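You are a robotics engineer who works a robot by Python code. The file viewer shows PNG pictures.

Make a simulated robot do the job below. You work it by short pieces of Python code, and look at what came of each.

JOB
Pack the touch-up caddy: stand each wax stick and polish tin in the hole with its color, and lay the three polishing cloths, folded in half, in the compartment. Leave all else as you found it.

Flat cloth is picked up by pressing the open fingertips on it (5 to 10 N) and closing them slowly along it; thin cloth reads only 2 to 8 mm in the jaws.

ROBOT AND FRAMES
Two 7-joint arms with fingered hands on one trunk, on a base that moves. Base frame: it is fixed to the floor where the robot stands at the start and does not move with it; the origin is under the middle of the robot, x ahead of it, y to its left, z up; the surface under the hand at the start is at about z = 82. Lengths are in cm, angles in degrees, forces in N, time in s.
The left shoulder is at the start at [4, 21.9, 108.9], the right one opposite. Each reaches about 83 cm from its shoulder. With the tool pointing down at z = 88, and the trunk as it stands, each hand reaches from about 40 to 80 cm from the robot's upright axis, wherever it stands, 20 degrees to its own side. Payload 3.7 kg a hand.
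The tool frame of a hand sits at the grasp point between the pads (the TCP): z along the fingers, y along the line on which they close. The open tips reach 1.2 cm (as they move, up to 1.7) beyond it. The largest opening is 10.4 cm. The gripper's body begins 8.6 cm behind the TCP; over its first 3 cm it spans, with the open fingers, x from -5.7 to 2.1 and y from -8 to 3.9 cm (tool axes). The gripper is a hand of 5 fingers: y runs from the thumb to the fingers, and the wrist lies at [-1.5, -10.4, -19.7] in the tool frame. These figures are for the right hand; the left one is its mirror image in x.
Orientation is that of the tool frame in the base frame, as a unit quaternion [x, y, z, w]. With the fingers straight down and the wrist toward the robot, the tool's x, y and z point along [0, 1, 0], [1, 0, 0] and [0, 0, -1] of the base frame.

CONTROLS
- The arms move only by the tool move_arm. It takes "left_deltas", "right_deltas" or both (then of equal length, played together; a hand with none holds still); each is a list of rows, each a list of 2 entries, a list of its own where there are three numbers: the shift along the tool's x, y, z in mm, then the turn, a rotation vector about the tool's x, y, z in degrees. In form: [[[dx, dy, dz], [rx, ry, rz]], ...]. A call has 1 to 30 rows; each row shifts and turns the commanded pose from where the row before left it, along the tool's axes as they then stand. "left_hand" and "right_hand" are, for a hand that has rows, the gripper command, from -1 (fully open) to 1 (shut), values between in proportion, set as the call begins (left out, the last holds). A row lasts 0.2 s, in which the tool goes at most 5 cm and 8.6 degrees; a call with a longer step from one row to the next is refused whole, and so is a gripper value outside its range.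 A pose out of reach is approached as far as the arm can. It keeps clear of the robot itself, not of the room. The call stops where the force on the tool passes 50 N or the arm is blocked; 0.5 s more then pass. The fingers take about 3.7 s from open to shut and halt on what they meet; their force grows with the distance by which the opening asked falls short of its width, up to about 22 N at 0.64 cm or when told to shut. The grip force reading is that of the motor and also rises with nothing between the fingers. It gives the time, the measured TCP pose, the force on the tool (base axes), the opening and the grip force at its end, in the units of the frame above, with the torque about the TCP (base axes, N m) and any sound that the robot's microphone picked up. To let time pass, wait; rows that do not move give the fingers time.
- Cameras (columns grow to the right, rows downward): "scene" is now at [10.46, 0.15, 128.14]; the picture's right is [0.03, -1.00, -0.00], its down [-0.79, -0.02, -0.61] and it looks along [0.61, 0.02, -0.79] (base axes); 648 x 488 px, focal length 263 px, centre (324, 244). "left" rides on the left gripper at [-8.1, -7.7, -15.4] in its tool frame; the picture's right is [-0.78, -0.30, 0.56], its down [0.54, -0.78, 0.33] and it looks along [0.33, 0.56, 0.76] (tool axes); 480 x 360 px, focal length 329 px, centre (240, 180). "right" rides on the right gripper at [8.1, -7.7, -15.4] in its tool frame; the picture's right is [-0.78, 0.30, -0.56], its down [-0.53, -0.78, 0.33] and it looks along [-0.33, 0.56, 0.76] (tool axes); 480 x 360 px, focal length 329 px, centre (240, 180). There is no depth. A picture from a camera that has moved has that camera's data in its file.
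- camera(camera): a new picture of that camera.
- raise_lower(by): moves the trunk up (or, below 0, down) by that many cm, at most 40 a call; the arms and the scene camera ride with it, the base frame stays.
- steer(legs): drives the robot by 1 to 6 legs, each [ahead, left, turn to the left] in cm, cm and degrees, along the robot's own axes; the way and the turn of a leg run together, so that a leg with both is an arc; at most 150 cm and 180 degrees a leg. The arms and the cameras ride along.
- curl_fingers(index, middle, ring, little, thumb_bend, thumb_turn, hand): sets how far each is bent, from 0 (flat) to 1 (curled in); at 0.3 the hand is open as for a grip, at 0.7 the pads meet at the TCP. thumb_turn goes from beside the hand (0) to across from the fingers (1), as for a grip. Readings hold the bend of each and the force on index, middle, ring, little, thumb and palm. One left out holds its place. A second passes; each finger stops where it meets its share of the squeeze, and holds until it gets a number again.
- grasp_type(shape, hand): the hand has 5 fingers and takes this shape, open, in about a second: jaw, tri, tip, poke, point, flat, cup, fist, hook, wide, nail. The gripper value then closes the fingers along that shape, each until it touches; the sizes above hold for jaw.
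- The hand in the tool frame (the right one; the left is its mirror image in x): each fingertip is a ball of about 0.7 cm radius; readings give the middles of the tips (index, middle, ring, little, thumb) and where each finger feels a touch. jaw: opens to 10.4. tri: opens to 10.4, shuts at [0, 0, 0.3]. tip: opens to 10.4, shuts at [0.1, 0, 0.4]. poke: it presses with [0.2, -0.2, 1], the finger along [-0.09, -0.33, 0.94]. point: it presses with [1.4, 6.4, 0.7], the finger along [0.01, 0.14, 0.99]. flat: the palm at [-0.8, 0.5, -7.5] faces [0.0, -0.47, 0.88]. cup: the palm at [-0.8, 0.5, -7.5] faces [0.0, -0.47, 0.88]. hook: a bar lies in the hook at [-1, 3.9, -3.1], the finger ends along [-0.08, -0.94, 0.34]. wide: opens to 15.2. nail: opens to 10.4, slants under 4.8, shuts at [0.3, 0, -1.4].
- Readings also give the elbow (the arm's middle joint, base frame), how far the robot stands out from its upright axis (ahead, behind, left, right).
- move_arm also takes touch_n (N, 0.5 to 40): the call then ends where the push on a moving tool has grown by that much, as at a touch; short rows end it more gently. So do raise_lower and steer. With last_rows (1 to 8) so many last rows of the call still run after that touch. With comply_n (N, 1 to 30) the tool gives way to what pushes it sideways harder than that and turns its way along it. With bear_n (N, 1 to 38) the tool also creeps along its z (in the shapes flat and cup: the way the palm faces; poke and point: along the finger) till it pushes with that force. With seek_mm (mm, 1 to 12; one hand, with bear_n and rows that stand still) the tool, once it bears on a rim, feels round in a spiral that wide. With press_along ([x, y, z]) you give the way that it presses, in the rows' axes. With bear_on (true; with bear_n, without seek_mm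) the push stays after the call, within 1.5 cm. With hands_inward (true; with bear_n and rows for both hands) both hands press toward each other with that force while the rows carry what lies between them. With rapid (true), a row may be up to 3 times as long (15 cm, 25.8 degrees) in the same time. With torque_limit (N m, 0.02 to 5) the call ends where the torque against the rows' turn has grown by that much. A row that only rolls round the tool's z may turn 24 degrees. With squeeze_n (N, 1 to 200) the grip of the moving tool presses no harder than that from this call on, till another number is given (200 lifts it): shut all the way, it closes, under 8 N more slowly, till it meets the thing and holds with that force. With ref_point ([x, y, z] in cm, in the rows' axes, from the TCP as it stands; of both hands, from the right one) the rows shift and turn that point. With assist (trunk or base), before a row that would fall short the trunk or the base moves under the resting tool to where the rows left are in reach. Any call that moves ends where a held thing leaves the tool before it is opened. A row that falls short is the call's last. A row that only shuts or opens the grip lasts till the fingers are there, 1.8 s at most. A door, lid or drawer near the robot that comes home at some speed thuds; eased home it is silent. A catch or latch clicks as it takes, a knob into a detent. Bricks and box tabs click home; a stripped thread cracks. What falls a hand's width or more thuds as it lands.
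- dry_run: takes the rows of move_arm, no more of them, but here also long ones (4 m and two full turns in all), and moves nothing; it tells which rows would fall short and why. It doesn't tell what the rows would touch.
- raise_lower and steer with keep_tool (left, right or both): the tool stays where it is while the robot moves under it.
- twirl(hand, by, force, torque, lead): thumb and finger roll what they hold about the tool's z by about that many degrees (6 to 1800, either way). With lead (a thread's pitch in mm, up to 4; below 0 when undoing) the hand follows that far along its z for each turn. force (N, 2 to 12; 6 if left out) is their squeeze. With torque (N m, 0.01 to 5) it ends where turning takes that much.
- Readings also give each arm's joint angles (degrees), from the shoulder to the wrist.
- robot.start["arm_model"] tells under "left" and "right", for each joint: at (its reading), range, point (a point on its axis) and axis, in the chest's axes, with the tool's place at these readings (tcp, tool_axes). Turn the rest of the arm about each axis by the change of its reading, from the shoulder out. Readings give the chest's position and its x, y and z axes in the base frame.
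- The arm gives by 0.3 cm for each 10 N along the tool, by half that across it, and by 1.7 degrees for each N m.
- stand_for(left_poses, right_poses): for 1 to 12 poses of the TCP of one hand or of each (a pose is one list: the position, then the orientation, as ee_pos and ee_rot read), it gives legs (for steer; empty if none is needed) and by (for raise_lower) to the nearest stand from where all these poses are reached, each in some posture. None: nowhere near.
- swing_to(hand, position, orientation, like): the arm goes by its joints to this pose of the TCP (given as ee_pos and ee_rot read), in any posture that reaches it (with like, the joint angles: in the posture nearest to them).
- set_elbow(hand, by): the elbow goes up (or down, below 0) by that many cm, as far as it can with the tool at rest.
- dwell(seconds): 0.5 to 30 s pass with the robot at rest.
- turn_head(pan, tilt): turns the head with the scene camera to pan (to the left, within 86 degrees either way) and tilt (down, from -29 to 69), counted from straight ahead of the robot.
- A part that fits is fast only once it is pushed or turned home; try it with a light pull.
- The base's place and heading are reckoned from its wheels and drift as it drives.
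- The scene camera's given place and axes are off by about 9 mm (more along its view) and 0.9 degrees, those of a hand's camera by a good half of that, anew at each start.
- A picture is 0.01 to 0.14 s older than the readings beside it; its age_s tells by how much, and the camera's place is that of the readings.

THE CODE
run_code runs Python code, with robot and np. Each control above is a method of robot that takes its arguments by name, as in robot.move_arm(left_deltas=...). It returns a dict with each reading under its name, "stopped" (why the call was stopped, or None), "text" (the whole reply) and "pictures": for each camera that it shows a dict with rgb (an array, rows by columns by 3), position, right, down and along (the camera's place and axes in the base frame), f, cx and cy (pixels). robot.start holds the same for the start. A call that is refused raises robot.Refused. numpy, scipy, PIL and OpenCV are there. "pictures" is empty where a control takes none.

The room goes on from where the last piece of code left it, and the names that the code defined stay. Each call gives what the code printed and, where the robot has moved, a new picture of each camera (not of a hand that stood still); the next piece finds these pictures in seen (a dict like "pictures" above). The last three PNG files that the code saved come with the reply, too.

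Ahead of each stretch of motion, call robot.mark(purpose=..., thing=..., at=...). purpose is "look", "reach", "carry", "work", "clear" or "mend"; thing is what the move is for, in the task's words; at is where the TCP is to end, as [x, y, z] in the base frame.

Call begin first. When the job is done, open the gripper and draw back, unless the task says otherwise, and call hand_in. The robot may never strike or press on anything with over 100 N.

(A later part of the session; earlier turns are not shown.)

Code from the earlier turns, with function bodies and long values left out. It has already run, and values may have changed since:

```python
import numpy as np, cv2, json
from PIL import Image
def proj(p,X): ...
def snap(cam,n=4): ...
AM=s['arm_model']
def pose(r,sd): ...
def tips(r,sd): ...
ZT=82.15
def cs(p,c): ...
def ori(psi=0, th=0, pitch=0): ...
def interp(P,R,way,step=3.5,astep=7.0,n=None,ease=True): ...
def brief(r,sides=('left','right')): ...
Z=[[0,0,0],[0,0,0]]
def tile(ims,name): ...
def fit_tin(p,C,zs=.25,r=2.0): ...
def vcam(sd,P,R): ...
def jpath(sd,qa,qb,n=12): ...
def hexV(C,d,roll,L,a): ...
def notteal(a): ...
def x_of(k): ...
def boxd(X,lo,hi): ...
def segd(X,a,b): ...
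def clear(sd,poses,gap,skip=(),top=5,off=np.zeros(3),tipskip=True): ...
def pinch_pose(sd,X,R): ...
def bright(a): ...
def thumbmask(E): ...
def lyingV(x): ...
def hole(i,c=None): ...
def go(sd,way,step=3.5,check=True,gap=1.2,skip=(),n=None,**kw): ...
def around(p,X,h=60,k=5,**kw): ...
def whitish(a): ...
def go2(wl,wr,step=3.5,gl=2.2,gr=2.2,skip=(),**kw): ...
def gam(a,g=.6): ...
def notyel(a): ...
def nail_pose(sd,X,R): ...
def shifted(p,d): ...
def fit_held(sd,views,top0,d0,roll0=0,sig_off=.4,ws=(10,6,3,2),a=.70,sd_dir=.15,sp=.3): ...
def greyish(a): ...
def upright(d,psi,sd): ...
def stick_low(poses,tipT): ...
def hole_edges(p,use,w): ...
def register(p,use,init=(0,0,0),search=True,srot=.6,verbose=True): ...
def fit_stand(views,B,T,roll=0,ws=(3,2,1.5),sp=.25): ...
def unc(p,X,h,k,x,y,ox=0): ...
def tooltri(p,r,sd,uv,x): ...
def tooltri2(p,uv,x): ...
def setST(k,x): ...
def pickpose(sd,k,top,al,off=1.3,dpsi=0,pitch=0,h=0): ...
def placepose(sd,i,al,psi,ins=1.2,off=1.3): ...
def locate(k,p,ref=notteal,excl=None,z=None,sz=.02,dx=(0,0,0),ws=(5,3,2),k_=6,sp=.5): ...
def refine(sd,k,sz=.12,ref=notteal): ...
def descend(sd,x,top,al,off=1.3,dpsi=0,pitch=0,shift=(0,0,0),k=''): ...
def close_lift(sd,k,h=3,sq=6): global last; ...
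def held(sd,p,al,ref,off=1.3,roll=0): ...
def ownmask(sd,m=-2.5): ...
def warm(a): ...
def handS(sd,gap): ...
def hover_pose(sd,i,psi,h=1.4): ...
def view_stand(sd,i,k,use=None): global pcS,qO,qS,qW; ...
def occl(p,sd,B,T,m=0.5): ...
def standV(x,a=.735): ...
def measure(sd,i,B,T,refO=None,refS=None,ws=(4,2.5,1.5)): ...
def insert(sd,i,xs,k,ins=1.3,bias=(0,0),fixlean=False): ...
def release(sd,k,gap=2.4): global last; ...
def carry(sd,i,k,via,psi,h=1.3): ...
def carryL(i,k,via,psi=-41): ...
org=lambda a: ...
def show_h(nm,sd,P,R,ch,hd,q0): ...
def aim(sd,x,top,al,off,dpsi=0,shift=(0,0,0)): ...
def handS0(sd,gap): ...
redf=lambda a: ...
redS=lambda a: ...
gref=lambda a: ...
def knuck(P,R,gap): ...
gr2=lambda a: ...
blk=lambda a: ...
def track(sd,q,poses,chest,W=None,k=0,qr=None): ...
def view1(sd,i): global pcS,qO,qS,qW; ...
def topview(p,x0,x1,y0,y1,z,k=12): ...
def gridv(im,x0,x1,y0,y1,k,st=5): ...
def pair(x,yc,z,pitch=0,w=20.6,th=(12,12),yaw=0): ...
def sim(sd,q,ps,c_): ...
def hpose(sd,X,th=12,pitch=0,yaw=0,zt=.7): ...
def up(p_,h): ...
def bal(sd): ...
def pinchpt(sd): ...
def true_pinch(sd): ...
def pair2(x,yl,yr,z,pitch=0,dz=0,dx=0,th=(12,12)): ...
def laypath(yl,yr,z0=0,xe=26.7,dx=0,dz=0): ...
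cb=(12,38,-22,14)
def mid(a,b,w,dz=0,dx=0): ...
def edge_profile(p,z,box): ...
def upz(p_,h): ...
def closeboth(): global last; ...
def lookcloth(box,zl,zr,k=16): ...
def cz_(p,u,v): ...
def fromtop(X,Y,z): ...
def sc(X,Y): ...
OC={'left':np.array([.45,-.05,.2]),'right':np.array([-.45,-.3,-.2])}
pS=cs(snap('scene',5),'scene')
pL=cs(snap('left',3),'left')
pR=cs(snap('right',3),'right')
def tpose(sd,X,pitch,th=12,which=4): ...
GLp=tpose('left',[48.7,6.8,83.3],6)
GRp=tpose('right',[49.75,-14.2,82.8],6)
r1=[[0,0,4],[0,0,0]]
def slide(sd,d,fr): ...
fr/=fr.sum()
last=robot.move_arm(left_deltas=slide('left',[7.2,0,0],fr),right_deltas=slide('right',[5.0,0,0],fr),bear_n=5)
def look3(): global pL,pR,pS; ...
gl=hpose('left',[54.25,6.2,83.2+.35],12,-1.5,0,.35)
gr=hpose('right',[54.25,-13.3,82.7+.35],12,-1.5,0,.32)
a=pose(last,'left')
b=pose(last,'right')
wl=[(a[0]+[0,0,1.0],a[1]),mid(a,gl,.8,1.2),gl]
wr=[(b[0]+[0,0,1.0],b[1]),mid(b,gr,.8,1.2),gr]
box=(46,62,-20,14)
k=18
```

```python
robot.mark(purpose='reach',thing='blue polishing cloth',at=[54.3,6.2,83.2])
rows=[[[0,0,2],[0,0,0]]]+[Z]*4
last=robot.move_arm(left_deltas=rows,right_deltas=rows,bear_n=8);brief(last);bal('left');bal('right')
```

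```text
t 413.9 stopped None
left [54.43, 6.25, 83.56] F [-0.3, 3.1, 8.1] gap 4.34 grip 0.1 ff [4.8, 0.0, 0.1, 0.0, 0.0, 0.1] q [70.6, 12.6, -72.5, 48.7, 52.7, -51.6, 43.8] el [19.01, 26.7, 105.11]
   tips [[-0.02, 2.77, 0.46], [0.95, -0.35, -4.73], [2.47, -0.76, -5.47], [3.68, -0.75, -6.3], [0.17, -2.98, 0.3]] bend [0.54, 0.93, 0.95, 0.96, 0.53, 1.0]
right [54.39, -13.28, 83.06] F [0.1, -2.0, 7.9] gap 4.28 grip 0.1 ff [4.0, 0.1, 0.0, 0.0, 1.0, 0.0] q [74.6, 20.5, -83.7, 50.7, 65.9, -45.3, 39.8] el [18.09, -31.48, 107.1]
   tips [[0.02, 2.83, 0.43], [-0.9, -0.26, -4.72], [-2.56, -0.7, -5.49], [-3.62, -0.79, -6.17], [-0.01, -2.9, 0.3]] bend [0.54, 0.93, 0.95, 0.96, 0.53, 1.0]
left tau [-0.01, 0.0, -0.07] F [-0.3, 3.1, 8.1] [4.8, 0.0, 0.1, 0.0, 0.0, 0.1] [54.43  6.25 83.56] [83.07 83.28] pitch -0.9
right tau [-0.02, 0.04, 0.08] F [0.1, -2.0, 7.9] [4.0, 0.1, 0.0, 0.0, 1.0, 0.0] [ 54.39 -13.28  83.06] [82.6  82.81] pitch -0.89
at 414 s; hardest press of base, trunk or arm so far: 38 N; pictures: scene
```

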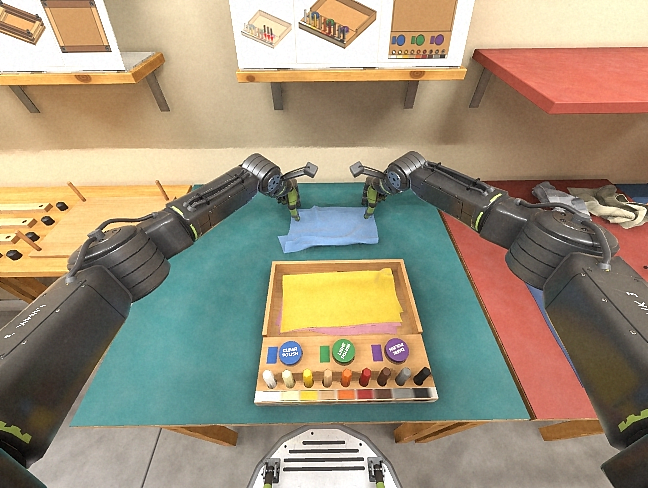

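```python
rows=[Z]*12
last=robot.move_arm(left_deltas=rows,right_deltas=rows,bear_n=8,left_hand=1,right_hand=1,squeeze_n=18);brief(last);bal('left');bal('right')
lookcloth((38,62,-20,14),82.45,82.05,12)
```

```text
t 418.8 stopped None
left [54.22, 5.59, 83.39] F [-2.5, -3.3, 9.2] gap 1.04 grip 18.0 ff [0.1, 0.0, 0.0, 0.0, 0.0, 0.0] q [70.4, 11.8, -72.3, 47.9, 53.1, -51.4, 43.5] el [18.98, 26.32, 105.01]
   tips [[-0.19, 0.61, 0.15], [0.78, -0.23, -5.89], [2.51, -0.45, -6.48], [3.73, -0.48, -6.99], [0.45, -0.55, -0.01]] bend [0.71, 1.0, 1.0, 1.0, 0.67, 1.0]
right [54.16, -13.14, 83.03] F [-4.7, 0.2, 8.4] gap 0.0 grip 18.1 ff [0.0, 0.1, 0.0, 0.0, 5.6, 0.0] q [74.6, 20.2, -83.7, 50.4, 66.3, -45.7, 39.6] el [18.11, -31.3, 107.1]
   tips [[0.29, -0.24, 0.2], [-0.87, -0.16, -5.8], [-2.47, -0.38, -6.46], [-3.71, -0.64, -7.03], [-0.03, -1.69, 0.31]] bend [0.72, 1.0, 1.0, 1.0, 0.63, 1.0]
left tau [-0.06, 0.15, -0.02] F [-2.5, -3.3, 9.2] [0.1, 0.0, 0.0, 0.0, 0.0, 0.0] [54.22  5.59 83.39] [83.27 83.31] pitch -1.05
right tau [-0.01, 0.23, 0.0] F [-4.7, 0.2, 8.4] [0.0, 0.1, 0.0, 0.0, 5.6, 0.0] [ 54.16 -13.14  83.03] [82.9  82.76] pitch -1.39
[[54.83  5.37 83.27]
 [53.67  6.03 83.31]] [[ 53.92 -12.81  82.9 ]
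 [ 52.46 -13.1   82.76]]
at 419 s; hardest press of base, trunk or arm so far: 38 N; pictures: scene, right, left, a.png, b.png
```

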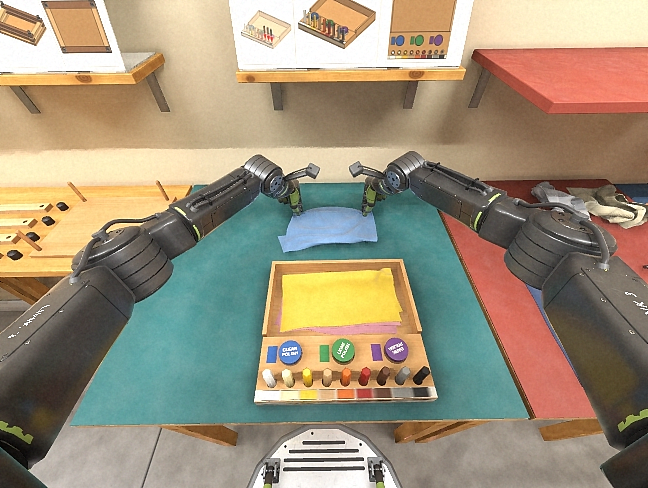

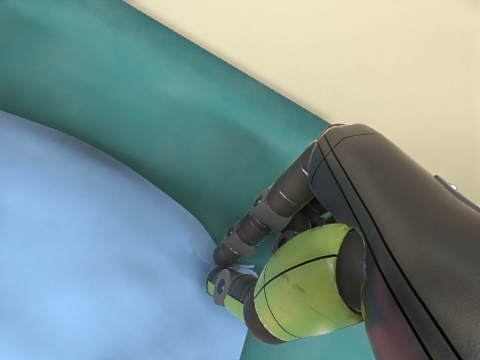

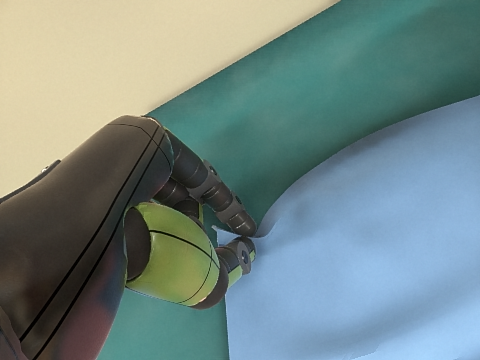

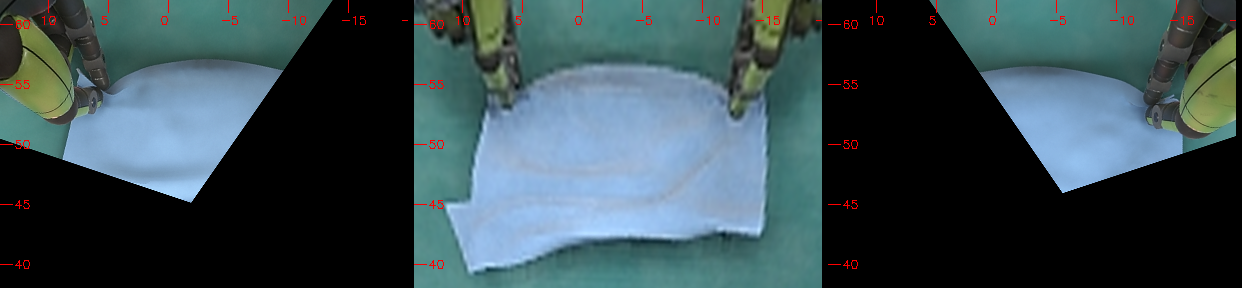

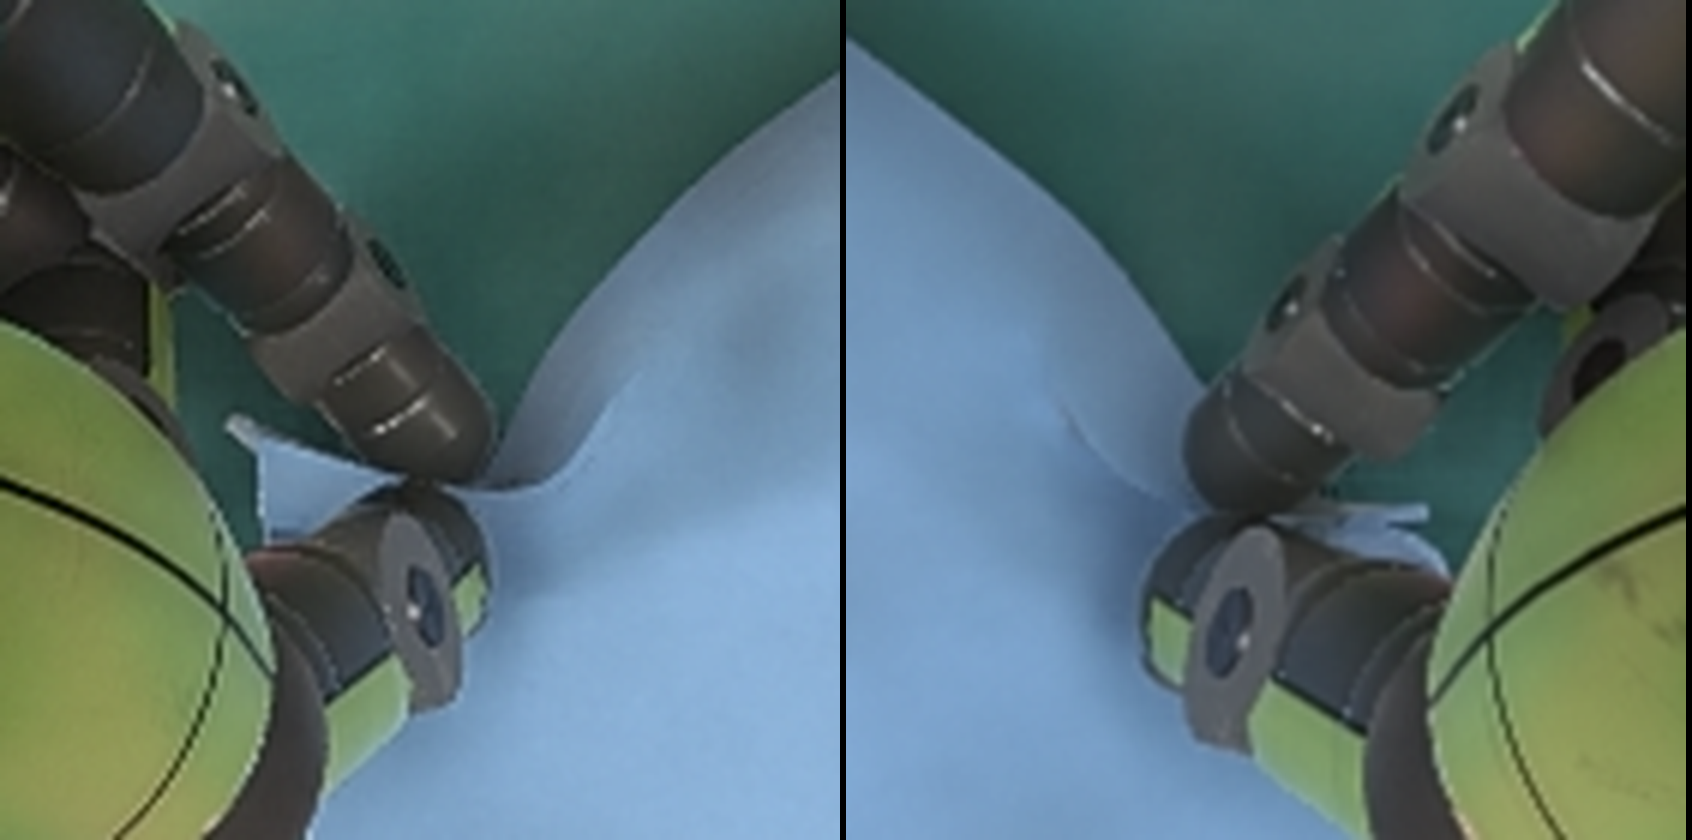

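```python
robot.mark(purpose='carry',thing='blue polishing cloth',at=[52.5,5.8,88.5])
a=pose(last,'left');b=pose(last,'right')
go2([(a[0]+[0,.1,1.2],a[1]),(a[0]+[-1.2,.2,5.5],a[1])],[(b[0]+[0,0,1.2],b[1]),(b[0]+[-1.0,-.1,5.5],b[1])],step=1.3,gl=.3,gr=.3)
PT={sd:pinchpt(sd) for sd in('left','right')};print(true_pinch('left'),true_pinch('right'))
lookcloth((36,62,-20,14),82.45,82.05,12)
```

```text
5 rows; every row is in reach hands 4.6 [('table', (1.54, 0, 1)), ('shelf', (8.59, 4, 74)), ('wall', (10.09, 0, 6))] [('table', (1.16, 0, 1)), ('shelf', (8.55, 4, 74)), ('wall', (10.13, 0, 6))]
t 420.2 stopped None
left [53.11, 6.3, 88.28] F [0.4, 0.5, 0.1] gap 0.67 grip 8.4 ff [0.0, 0.0, 0.0, 0.0, 0.0, 0.1] q [73.2, 16.9, -70.8, 59.4, 52.2, -59.6, 47.8] el [19.0, 28.99, 106.7]
   tips [[-0.23, 0.63, 0.28], [0.78, -0.23, -5.89], [2.51, -0.45, -6.48], [3.66, -0.51, -7.06], [0.35, -0.55, 0.09]] bend [0.7, 1.0, 1.0, 1.0, 0.68, 1.0]
right [53.32, -13.34, 87.98] F [0.4, 0.4, -0.7] gap 0.0 grip 8.1 ff [0.0, 0.0, 0.0, 0.0, 0.1, 0.0] q [78.4, 24.9, -82.3, 60.5, 64.6, -52.2, 44.4] el [17.7, -33.8, 109.31]
   tips [[0.32, -0.29, 0.24], [-0.88, -0.16, -5.92], [-2.47, -0.38, -6.46], [-3.71, -0.64, -7.03], [-0.02, -1.56, 0.35]] bend [0.71, 1.0, 1.0, 1.0, 0.65, 1.0]
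[52.7   6.37 87.89] [ 52.84 -12.83  87.94]
[[53.74  6.02 88.04]
 [52.56  6.62 88.13]] [[ 53.03 -12.98  87.82]
 [ 51.75 -13.28  87.66]]
at 420 s; hardest press of base, trunk or arm so far: 38 N; pictures: scene, right, left, a.png, b.png
```

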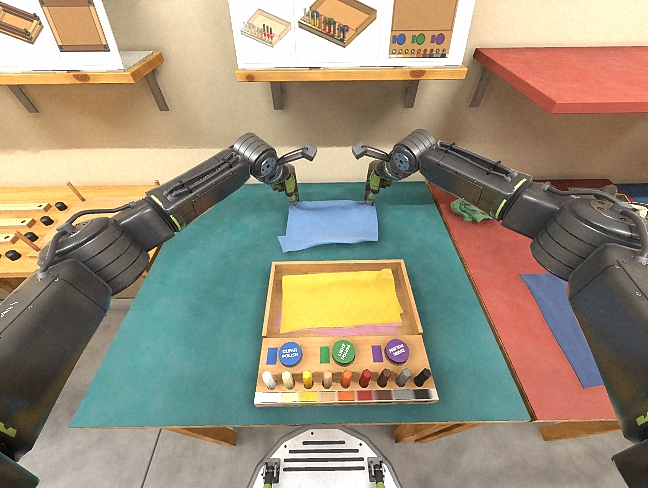

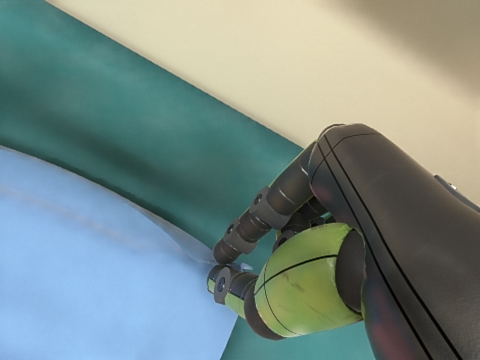

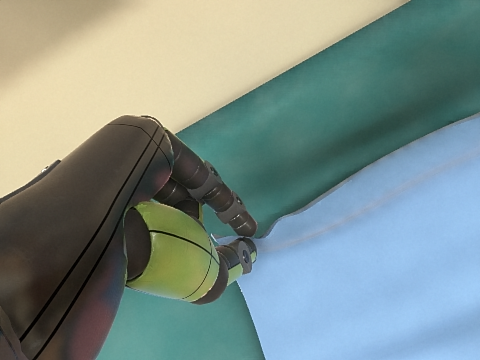

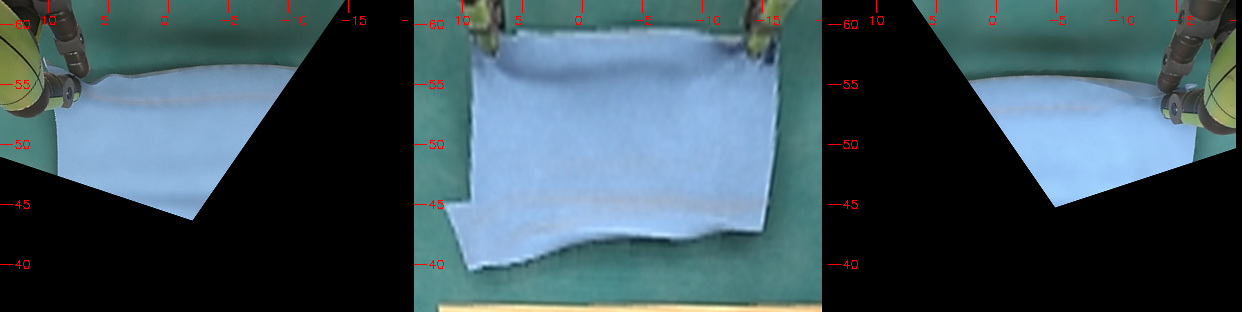

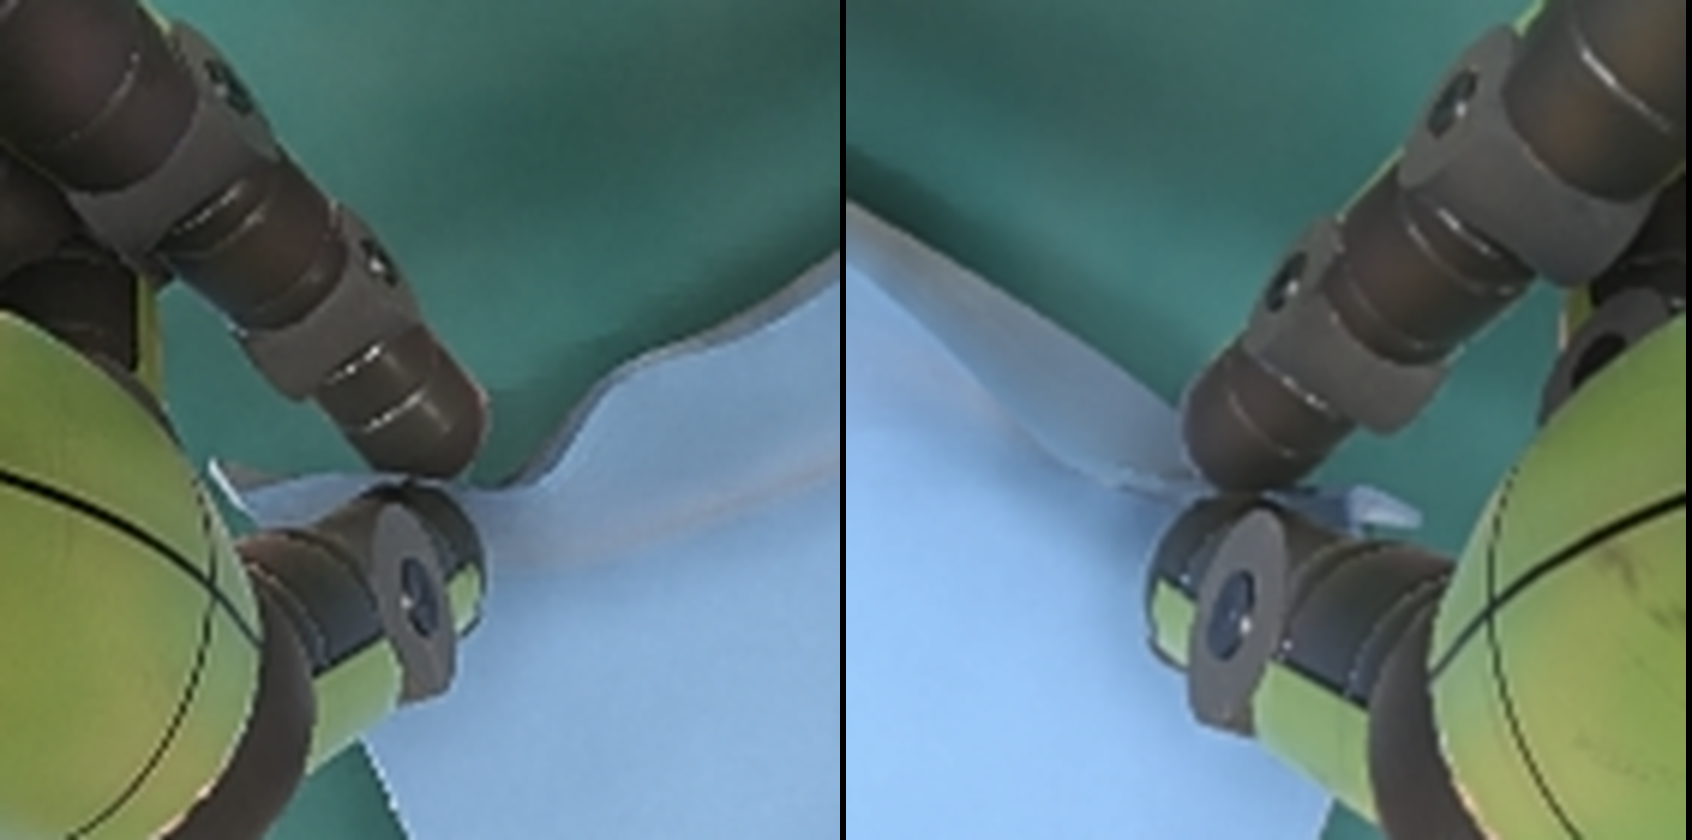

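```python
print(AM['left']['range'])
def chain(way,yl,yr,step=2.5):
    W=[pair2(x,yl,yr,z,pt) for x,z,pt in way]
    a=interp(*pose(last,'left'),[w[0] for w in W],step=step);b=interp(*pose(last,'right'),[w[1] for w in W],n=len(a))
    return a,b
c0=np.array(last['chest position'])
for nm,way,dc in(('A',[(47,97,8),(42,106,20),(38,110.5,25),(30,110.5,15),(29,107,10),(23,101,-8),(18,96,-20),(23,93,-15),(29,89,0)],[0,0,0]),
                 ('B',[(47,97,8),(42,106,20),(38,110.5,25),(30,110.5,15),(29,107,10),(23,101,-8),(18,96,-20),(23,93,-15),(29,89,0)],[0,0,7]),
                 ):
    a,b=chain(way,5.7,-13.6);print(nm,len(a))
    for sd,ps in(('left',a),('right',b)):
        sim(sd,np.array(last[sd+'_joint angles']),ps,c0+dc);print('   ',clear(sd,ps,.3,(),3))
```

```text
[[-66.0, 170.0], [-23.0, 147.0], [-147.0, 147.0], [2.0, 144.0], [-164.0, 164.0], [-115.0, 115.0], [-172.0, 172.0]]
A 31
   left margin [83 41 73 11 94 12 77] elbow z 103.0 114.0 end q [ 63  37 -74 124  37 -84  84] el [ 13.  39. 103.]
    [('wallF', (3.11, 30, 0)), ('wallL', (4.94, 30, 12)), ('table', (6.73, 30, 1))]
   right margin [73 51 61  7 87 31 87] elbow z 110.0 118.0 end q [ 73  55 -86 127  43 -68  83] el [  8. -47. 110.]
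    [('wallF', (2.81, 30, 0)), ('wallR', (4.02, 30, 12)), ('table', (6.4, 30, 1))]
B 31
   left margin [ 94  39  70  10 108  17  81] elbow z 107.0 116.0 end q [ 54  37 -77 119  26 -77  84] el [ 11.  39. 107.]
    [('wallF', (3.11, 30, 0)), ('wallL', (4.94, 30, 12)), ('table', (6.73, 30, 1))]
   right margin [ 84  49  59   6 101  36  87] elbow z 113.0 121.0 end q [ 63  53 -88 122  31 -62  85] el [  7. -46. 113.]
    [('wallF', (2.81, 30, 0)), ('wallR', (4.02, 30, 12)), ('table', (6.4, 30, 1))]
at 420 s; hardest press of base, trunk or arm so far: 38 N; pictures: none, as the robot has not moved
```

```python
robot.mark(purpose='carry',thing='blue polishing cloth',at=[38.5,5.7,110.5])
W=[pair2(x,yl,yr,z,pt) for x,yl,yr,z,pt in((47.5,6.2,-13.1,97,8),(42.5,5.9,-13.4,105.5,18),(38.5,5.7,-13.6,110.5,20))]
go2([w[0] for w in W],[w[1] for w in W],step=2.0,gl=.3,gr=.3)
last=robot.dwell(seconds=1.0)
print(true_pinch('left'),true_pinch('right'))
pS=cs(snap('scene',4),'scene');pL=cs(snap('left',2),'left');pR=cs(snap('right',2),'right')
Image.fromarray(pS['rgb'][60:360,174:474]).resize((1200,1200),Image.LANCZOS).save('a.png');tile([pL['rgb'],pR['rgb']],'b.png')
```

```text
16 rows; every row is in reach hands 5.2 [('table', (6.57, 0, 1)), ('shelf', (8.6, 7, 56)), ('wall', (11.79, 0, 6))] [('table', (6.28, 0, 1)), ('shelf', (8.68, 7, 56)), ('rshelf', (10.23, 5, 74))]
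t 424.2 stopped None
left [38.84, 5.6, 110.86] F [0.4, 0.3, 0.0] gap 0.67 grip 8.3 ff [0.0, 0.0, 0.0, 0.0, 0.1, 0.0] q [85.5, 33.5, -64.0, 114.8, 43.3, -87.1, 74.3] el [16.7, 37.61, 113.7]
   tips [[-0.23, 0.63, 0.28], [0.78, -0.23, -5.89], [2.51, -0.45, -6.48], [3.66, -0.51, -7.06], [0.35, -0.55, 0.09]] bend [0.7, 1.0, 1.0, 1.0, 0.68, 1.0]
right [38.79, -14.17, 110.8] F [0.4, 0.3, -0.6] gap 0.0 grip 8.3 ff [0.0, 0.0, 0.0, 0.1, 0.0, 0.0] q [94.4, 50.2, -74.6, 117.7, 52.8, -72.5, 72.2] el [10.31, -45.3, 117.22]
   tips [[0.26, -0.22, 0.3], [-0.95, -0.19, -5.79], [-2.47, -0.38, -6.46], [-3.71, -0.64, -7.03], [-0.1, -1.47, 0.27]] bend [0.71, 1.0, 1.0, 1.0, 0.65, 1.0]
[ 38.47   5.66 110.48] [ 38.44 -13.64 110.44]
at 427 s; hardest press of base, trunk or arm so far: 38 N; pictures: scene, right, left, a.png, b.png
```

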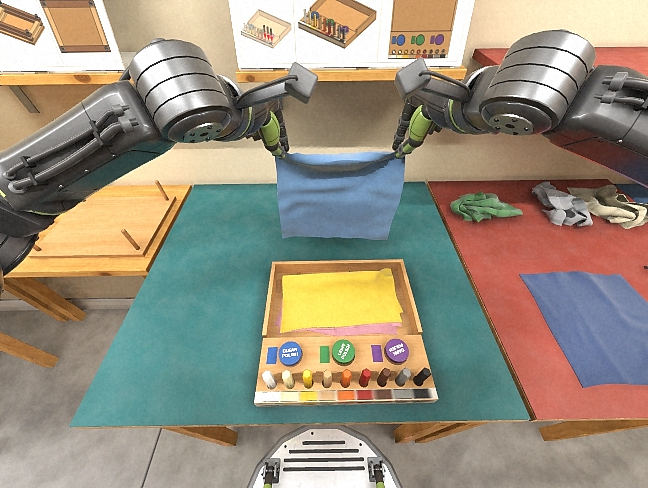

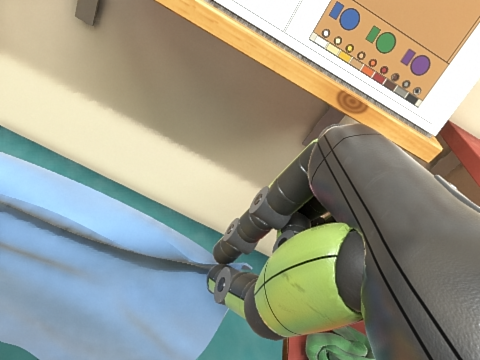

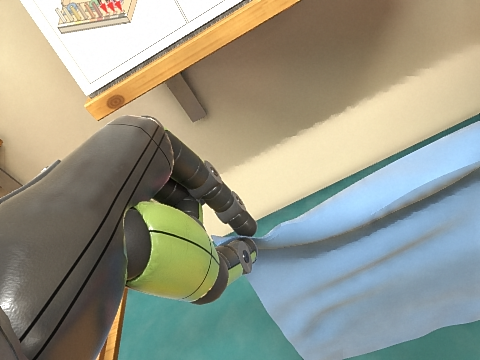

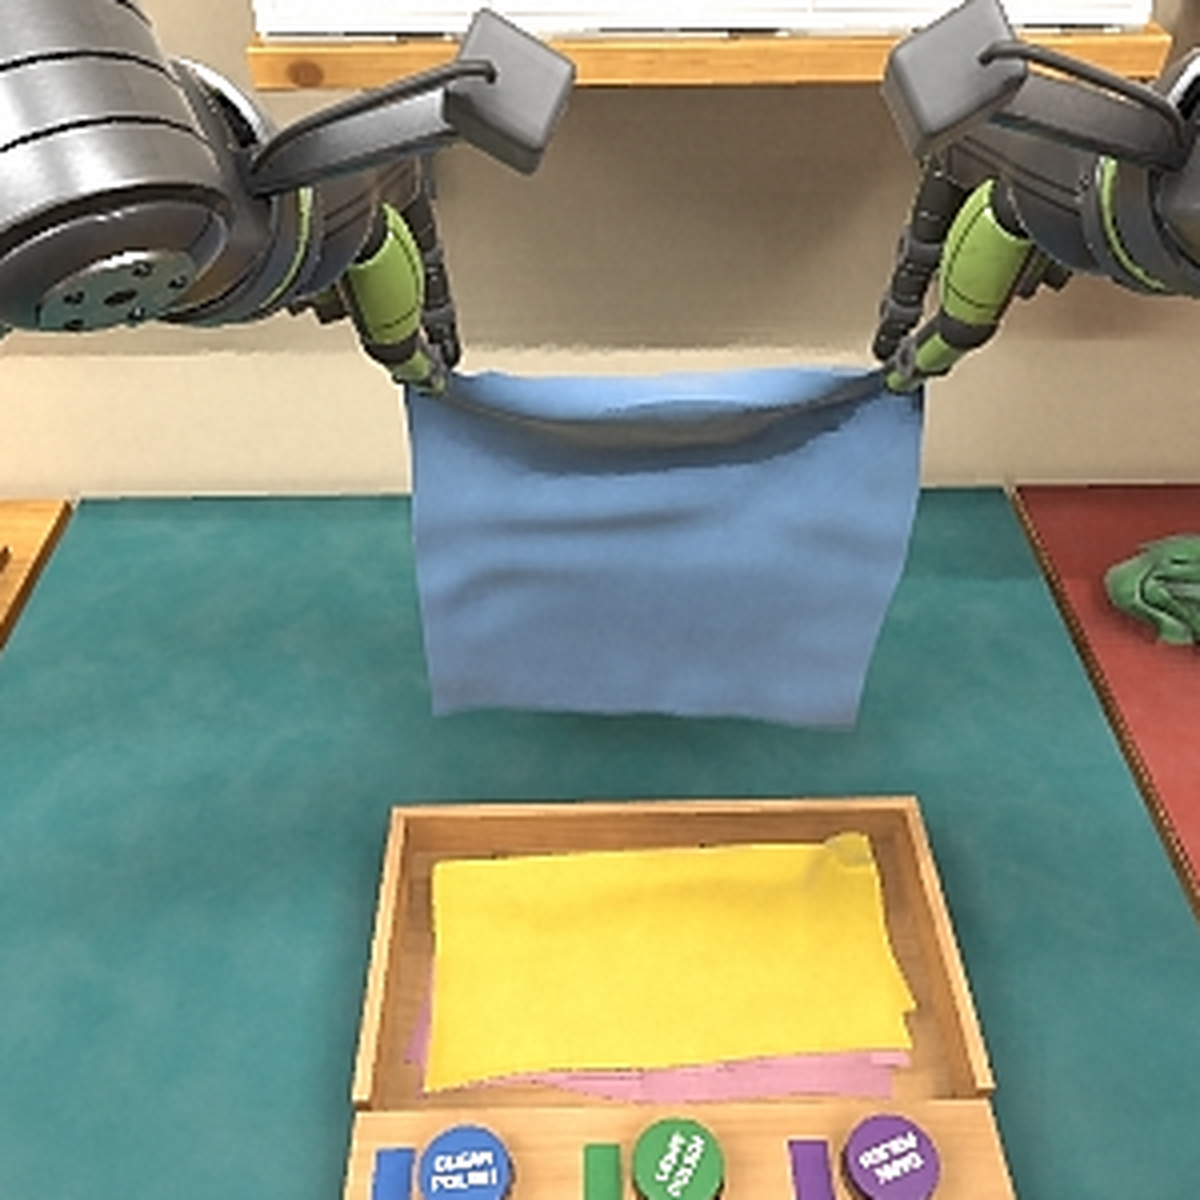

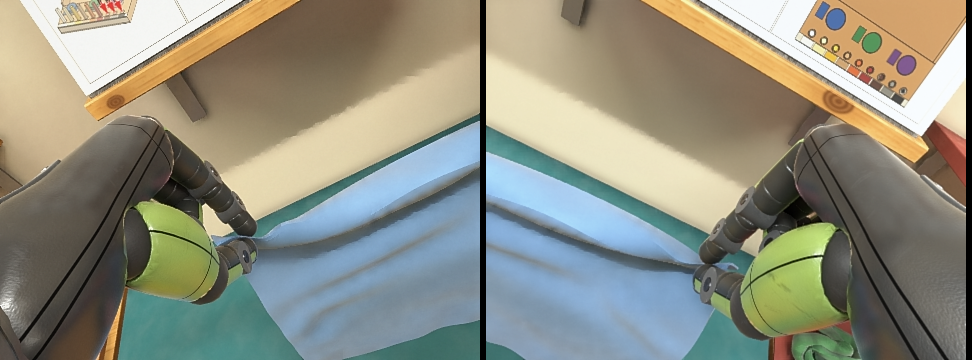

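```python
def onx(p,uv,x):
    d=p['along']+p['right']*(uv[0]-p['cx'])/p['f']+p['down']*(uv[1]-p['cy'])/p['f'];return p['position']+d*(x-p['position'][0])/d[0]
print(pS['position'])
for x in(37.5,38.5,39.5,40.5,41.5):
    a=onx(pS,(174+432/4-.4,60+714/4-.4),x);b=onx(pS,(174+855/4-.4,60+728/4-.4),x);print(x,a.round(2),b.round(2),np.linalg.norm(a-b).round(2))
for sd in('left','right'): print(proj(pS,true_pinch(sd)))
Image.fromarray(gridv(topview(pS,*cb,84.5,24),*cb,24)).save('a.png')
```

```text
[ -3.16  -0.5  133.66]
37.5 [37.5   8.7  89.55] [ 37.5  -15.76  87.67] 24.53
38.5 [38.5   8.92 88.46] [ 38.5  -16.14  86.54] 25.14
39.5 [39.5   9.15 87.38] [ 39.5  -16.51  85.41] 25.74
40.5 [40.5   9.38 86.29] [ 40.5  -16.89  84.28] 26.34
41.5 [41.5   9.6  85.21] [ 41.5  -17.27  83.15] 26.95
[284.21 150.56]
[397.21 149.11]
at 427 s; hardest press of base, trunk or arm so far: 38 N; pictures: a.png
```

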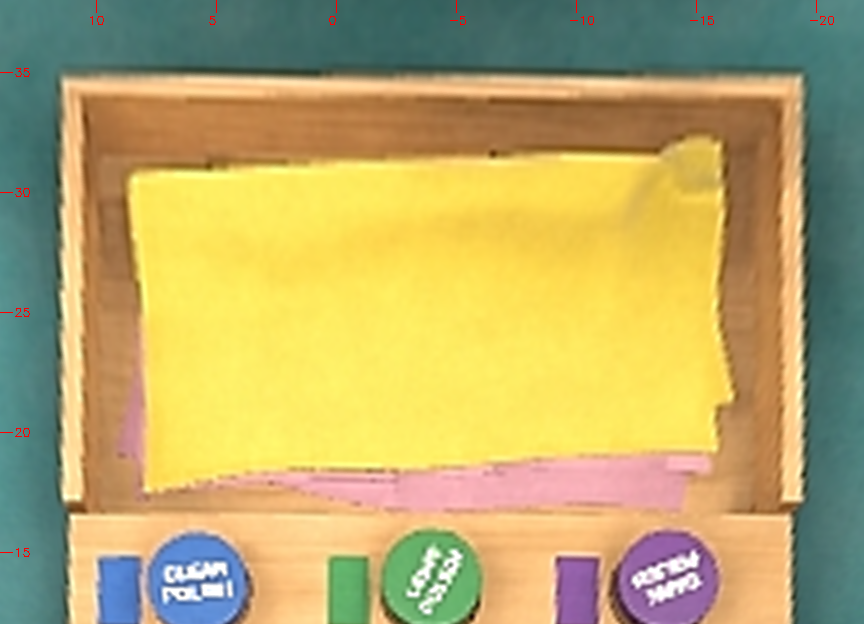

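```python
edge=[(432,714),(480,710),(530,711),(600,714),(660,714),(720,718),(780,724),(855,728)]
ims=[]
for p,sd in((pL,'left'),(pR,'right')):
    im=cv2.resize(p['rgb'],None,fx=2,fy=2,interpolation=cv2.INTER_CUBIC);im=cv2.copyMakeBorder(im,0,120,0,0,cv2.BORDER_CONSTANT)
    for x,c in((36.5,(255,0,0)),(38.5,(255,255,0)),(40.5,(255,0,255))):
        pts=np.array([proj(p,onx(pS,(174+u/4-.4,60+v/4-.4),x)+OC[sd])*2 for u,v in edge]).astype(np.int32)
        cv2.polylines(im,[pts],False,c,1)
    ims.append(im)
tile(ims,'a.png')
```

```text
at 427 s; hardest press of base, trunk or arm so far: 38 N; pictures: a.png
```

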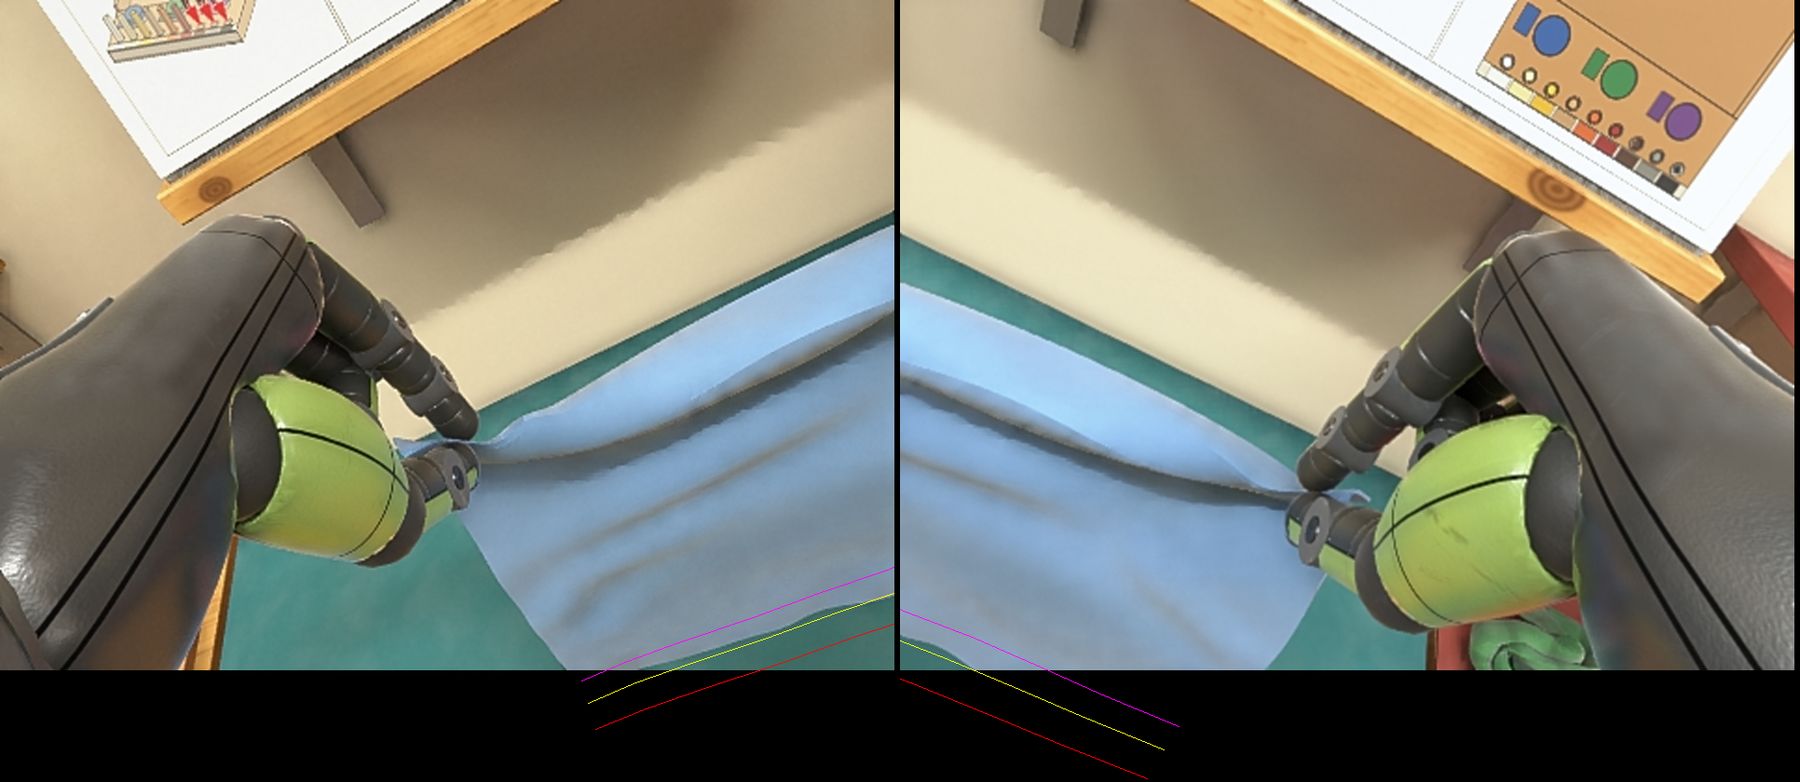

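```python
robot.mark(purpose='carry',thing='blue polishing cloth',at=[30.3,5.7,110])
W=[pair2(x,5.7,-14.1,z,pt,dz) for x,z,pt,dz in((35,111.6,18,-.8),(31.2,111.5,14,-1.0),(30.2,110.7,12,-1.0))]
go2([w[0] for w in W],[w[1] for w in W],step=1.3,gl=.3,gr=.3)
last=robot.dwell(seconds=.7)
print(true_pinch('left'),true_pinch('right'))
def look4(c=(110,410,174,474)):
    global pS,pL,pR
    pS=cs(snap('scene',4),'scene');pL=cs(snap('left',2),'left');pR=cs(snap('right',2),'right')
    Image.fromarray(pS['rgb'][c[0]:c[1],c[2]:c[3]]).resize((1200,1200),Image.LANCZOS).save('a.png')
look4()
```

```text
8 rows; every row is in reach hands 5.7 [('table', (8.3, 0, 0)), ('shelf', (13.64, 0, 6)), ('wallF', (23.55, 7, 12))] [('table', (8.3, 0, 0)), ('rshelf', (12.67, 1, 66)), ('shelf', (13.63, 0, 6))]
t 429.3 stopped None
left [30.59, 5.65, 110.63] F [0.3, 0.4, 0.4] gap 0.67 grip 7.7 ff [0.0, 0.0, 0.1, 0.0, 0.0, 0.0] q [87.9, 34.1, -61.0, 125.8, 54.8, -99.4, 82.5] el [16.49, 38.0, 114.99]
   tips [[-0.23, 0.63, 0.28], [0.78, -0.23, -5.89], [2.51, -0.45, -6.48], [3.66, -0.51, -7.06], [0.35, -0.55, 0.09]] bend [0.7, 1.0, 1.0, 1.0, 0.68, 1.0]
right [30.57, -14.63, 111.41] F [0.5, 0.6, -0.5] gap 0.0 grip 8.6 ff [0.1, 0.1, 0.0, 0.0, 0.0, 0.1] q [99.3, 54.6, -71.6, 128.4, 66.0, -82.4, 76.5] el [8.19, -46.9, 118.89]
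   tips [[0.26, -0.22, 0.3], [-0.95, -0.19, -5.79], [-2.47, -0.38, -6.46], [-3.71, -0.64, -7.03], [-0.1, -1.47, 0.27]] bend [0.71, 1.0, 1.0, 1.0, 0.65, 1.0]
[ 30.24   5.67 110.27] [ 30.2  -14.12 111.18]
at 430 s; hardest press of base, trunk or arm so far: 38 N; pictures: scene, right, left, a.png
```

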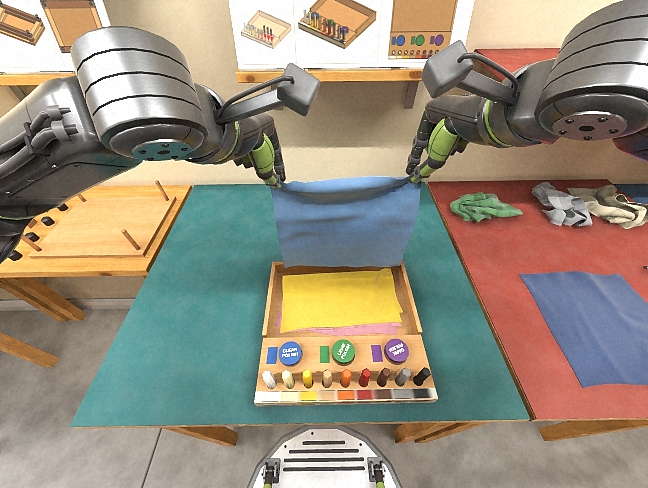

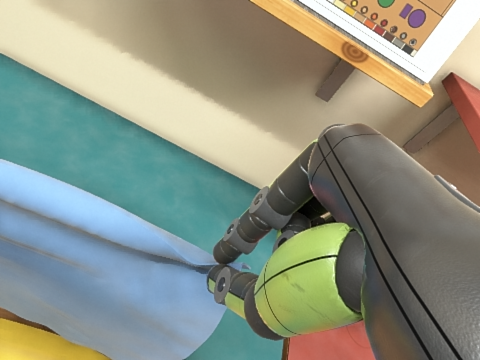

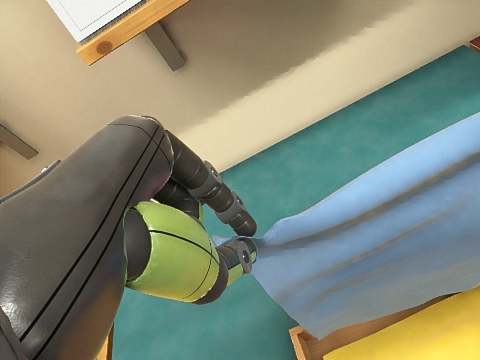

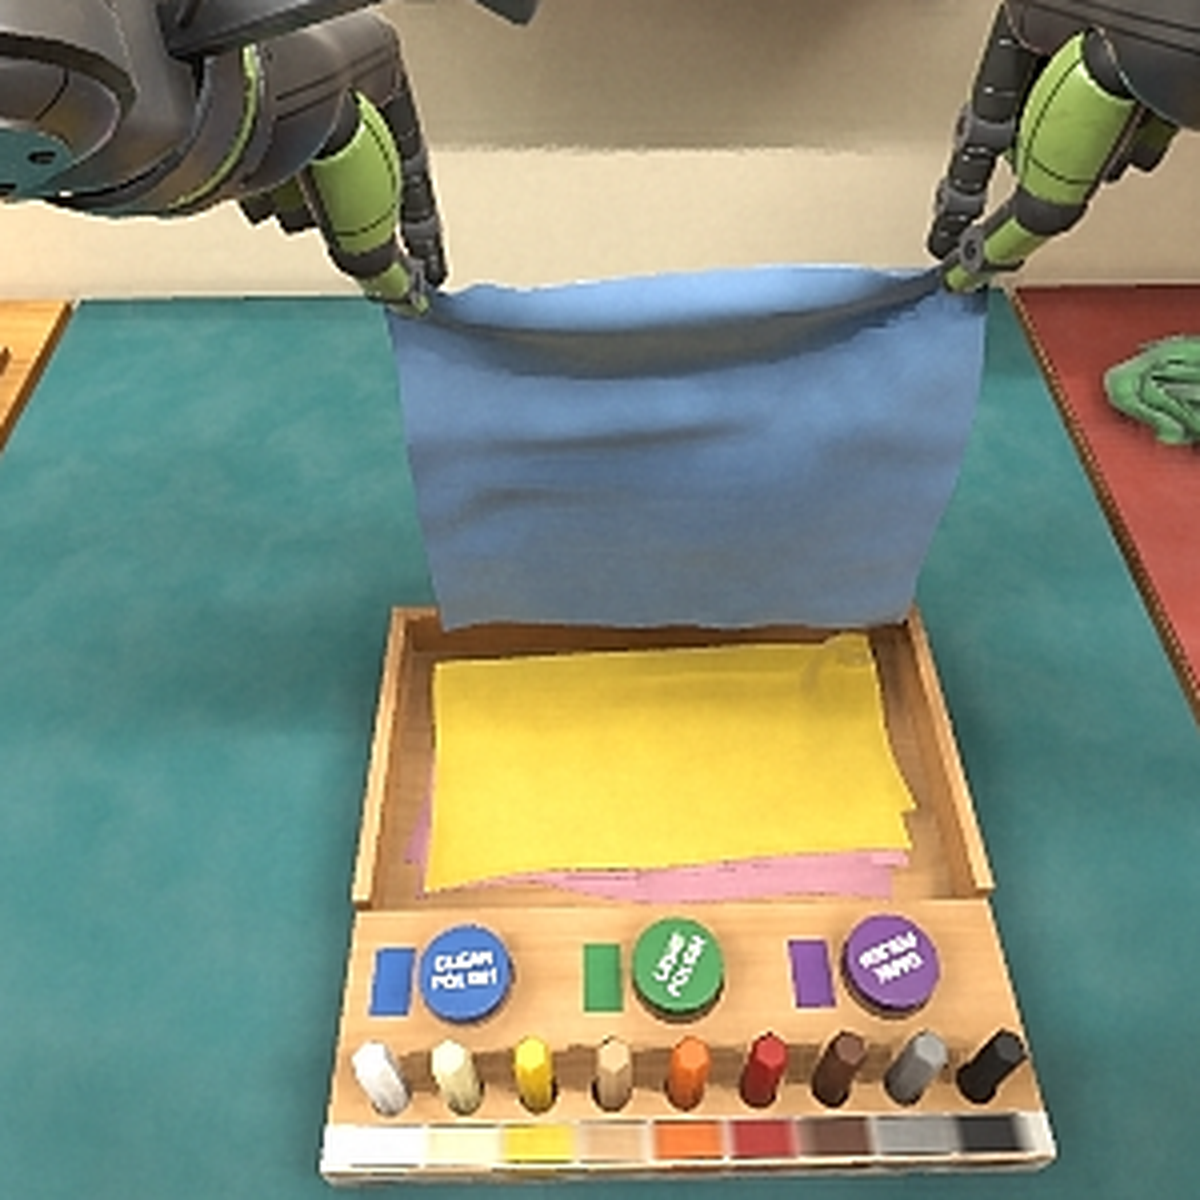

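```python
def shifted(p,sd): q=dict(p);q['position']=p['position']-OC[sd];return q
sc=lambda u,v,c=(110,174):(c[1]+u/4-.4,c[0]+v/4-.4)
for x in(29,30,31):
    a=onx(pS,sc(443,630),x);b=onx(pS,sc(912,622),x);print(x,a.round(2),b.round(2),np.linalg.norm(a-b).round(2),proj(pL,a+OC['left']),proj(pR,b+OC['right']))
edge=[(443,630),(500,624),(560,622),(620,628),(700,626),(780,627),(850,628),(912,622)]
ims=[]
for p,sd in((pL,'left'),(pR,'right')):
    im=cv2.resize(p['rgb'],None,fx=2,fy=2,interpolation=cv2.INTER_CUBIC);im=cv2.copyMakeBorder(im,0,60,0,0,cv2.BORDER_CONSTANT)
    for x,c in((28,(255,0,0)),(30,(255,255,255)),(32,(255,0,255))):
        pts=np.array([proj(p,onx(pS,sc(u,v),x)+OC[sd])*2 for u,v in edge]).astype(np.int32)
        cv2.polylines(im,[pts],False,c,1)
    for X in([32.55,10.1,86.05],[33.45,11.2,86.05],[32.55,-18,86.05],[33.45,-18.8,86.05]): cv2.circle(im,tuple((proj(p,np.array(X)+OC[sd])*2).astype(int)),3,(0,255,0),1)
    ims.append(im[400:])
tile(ims,'a.png')
```

```text
29 [29.    7.34 90.01] [ 29.   -16.83  89.92] 24.17 [321.5  350.67] [157.41 377.95]
30 [30.    7.58 88.65] [ 30.   -17.34  88.56] 24.92 [319.22 344.49] [162.11 371.39]
31 [31.    7.82 87.29] [ 31.   -17.85  87.2 ] 25.67 [317.16 338.89] [166.36 365.46]
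at 430 s; hardest press of base, trunk or arm so far: 38 N; pictures: a.png
```

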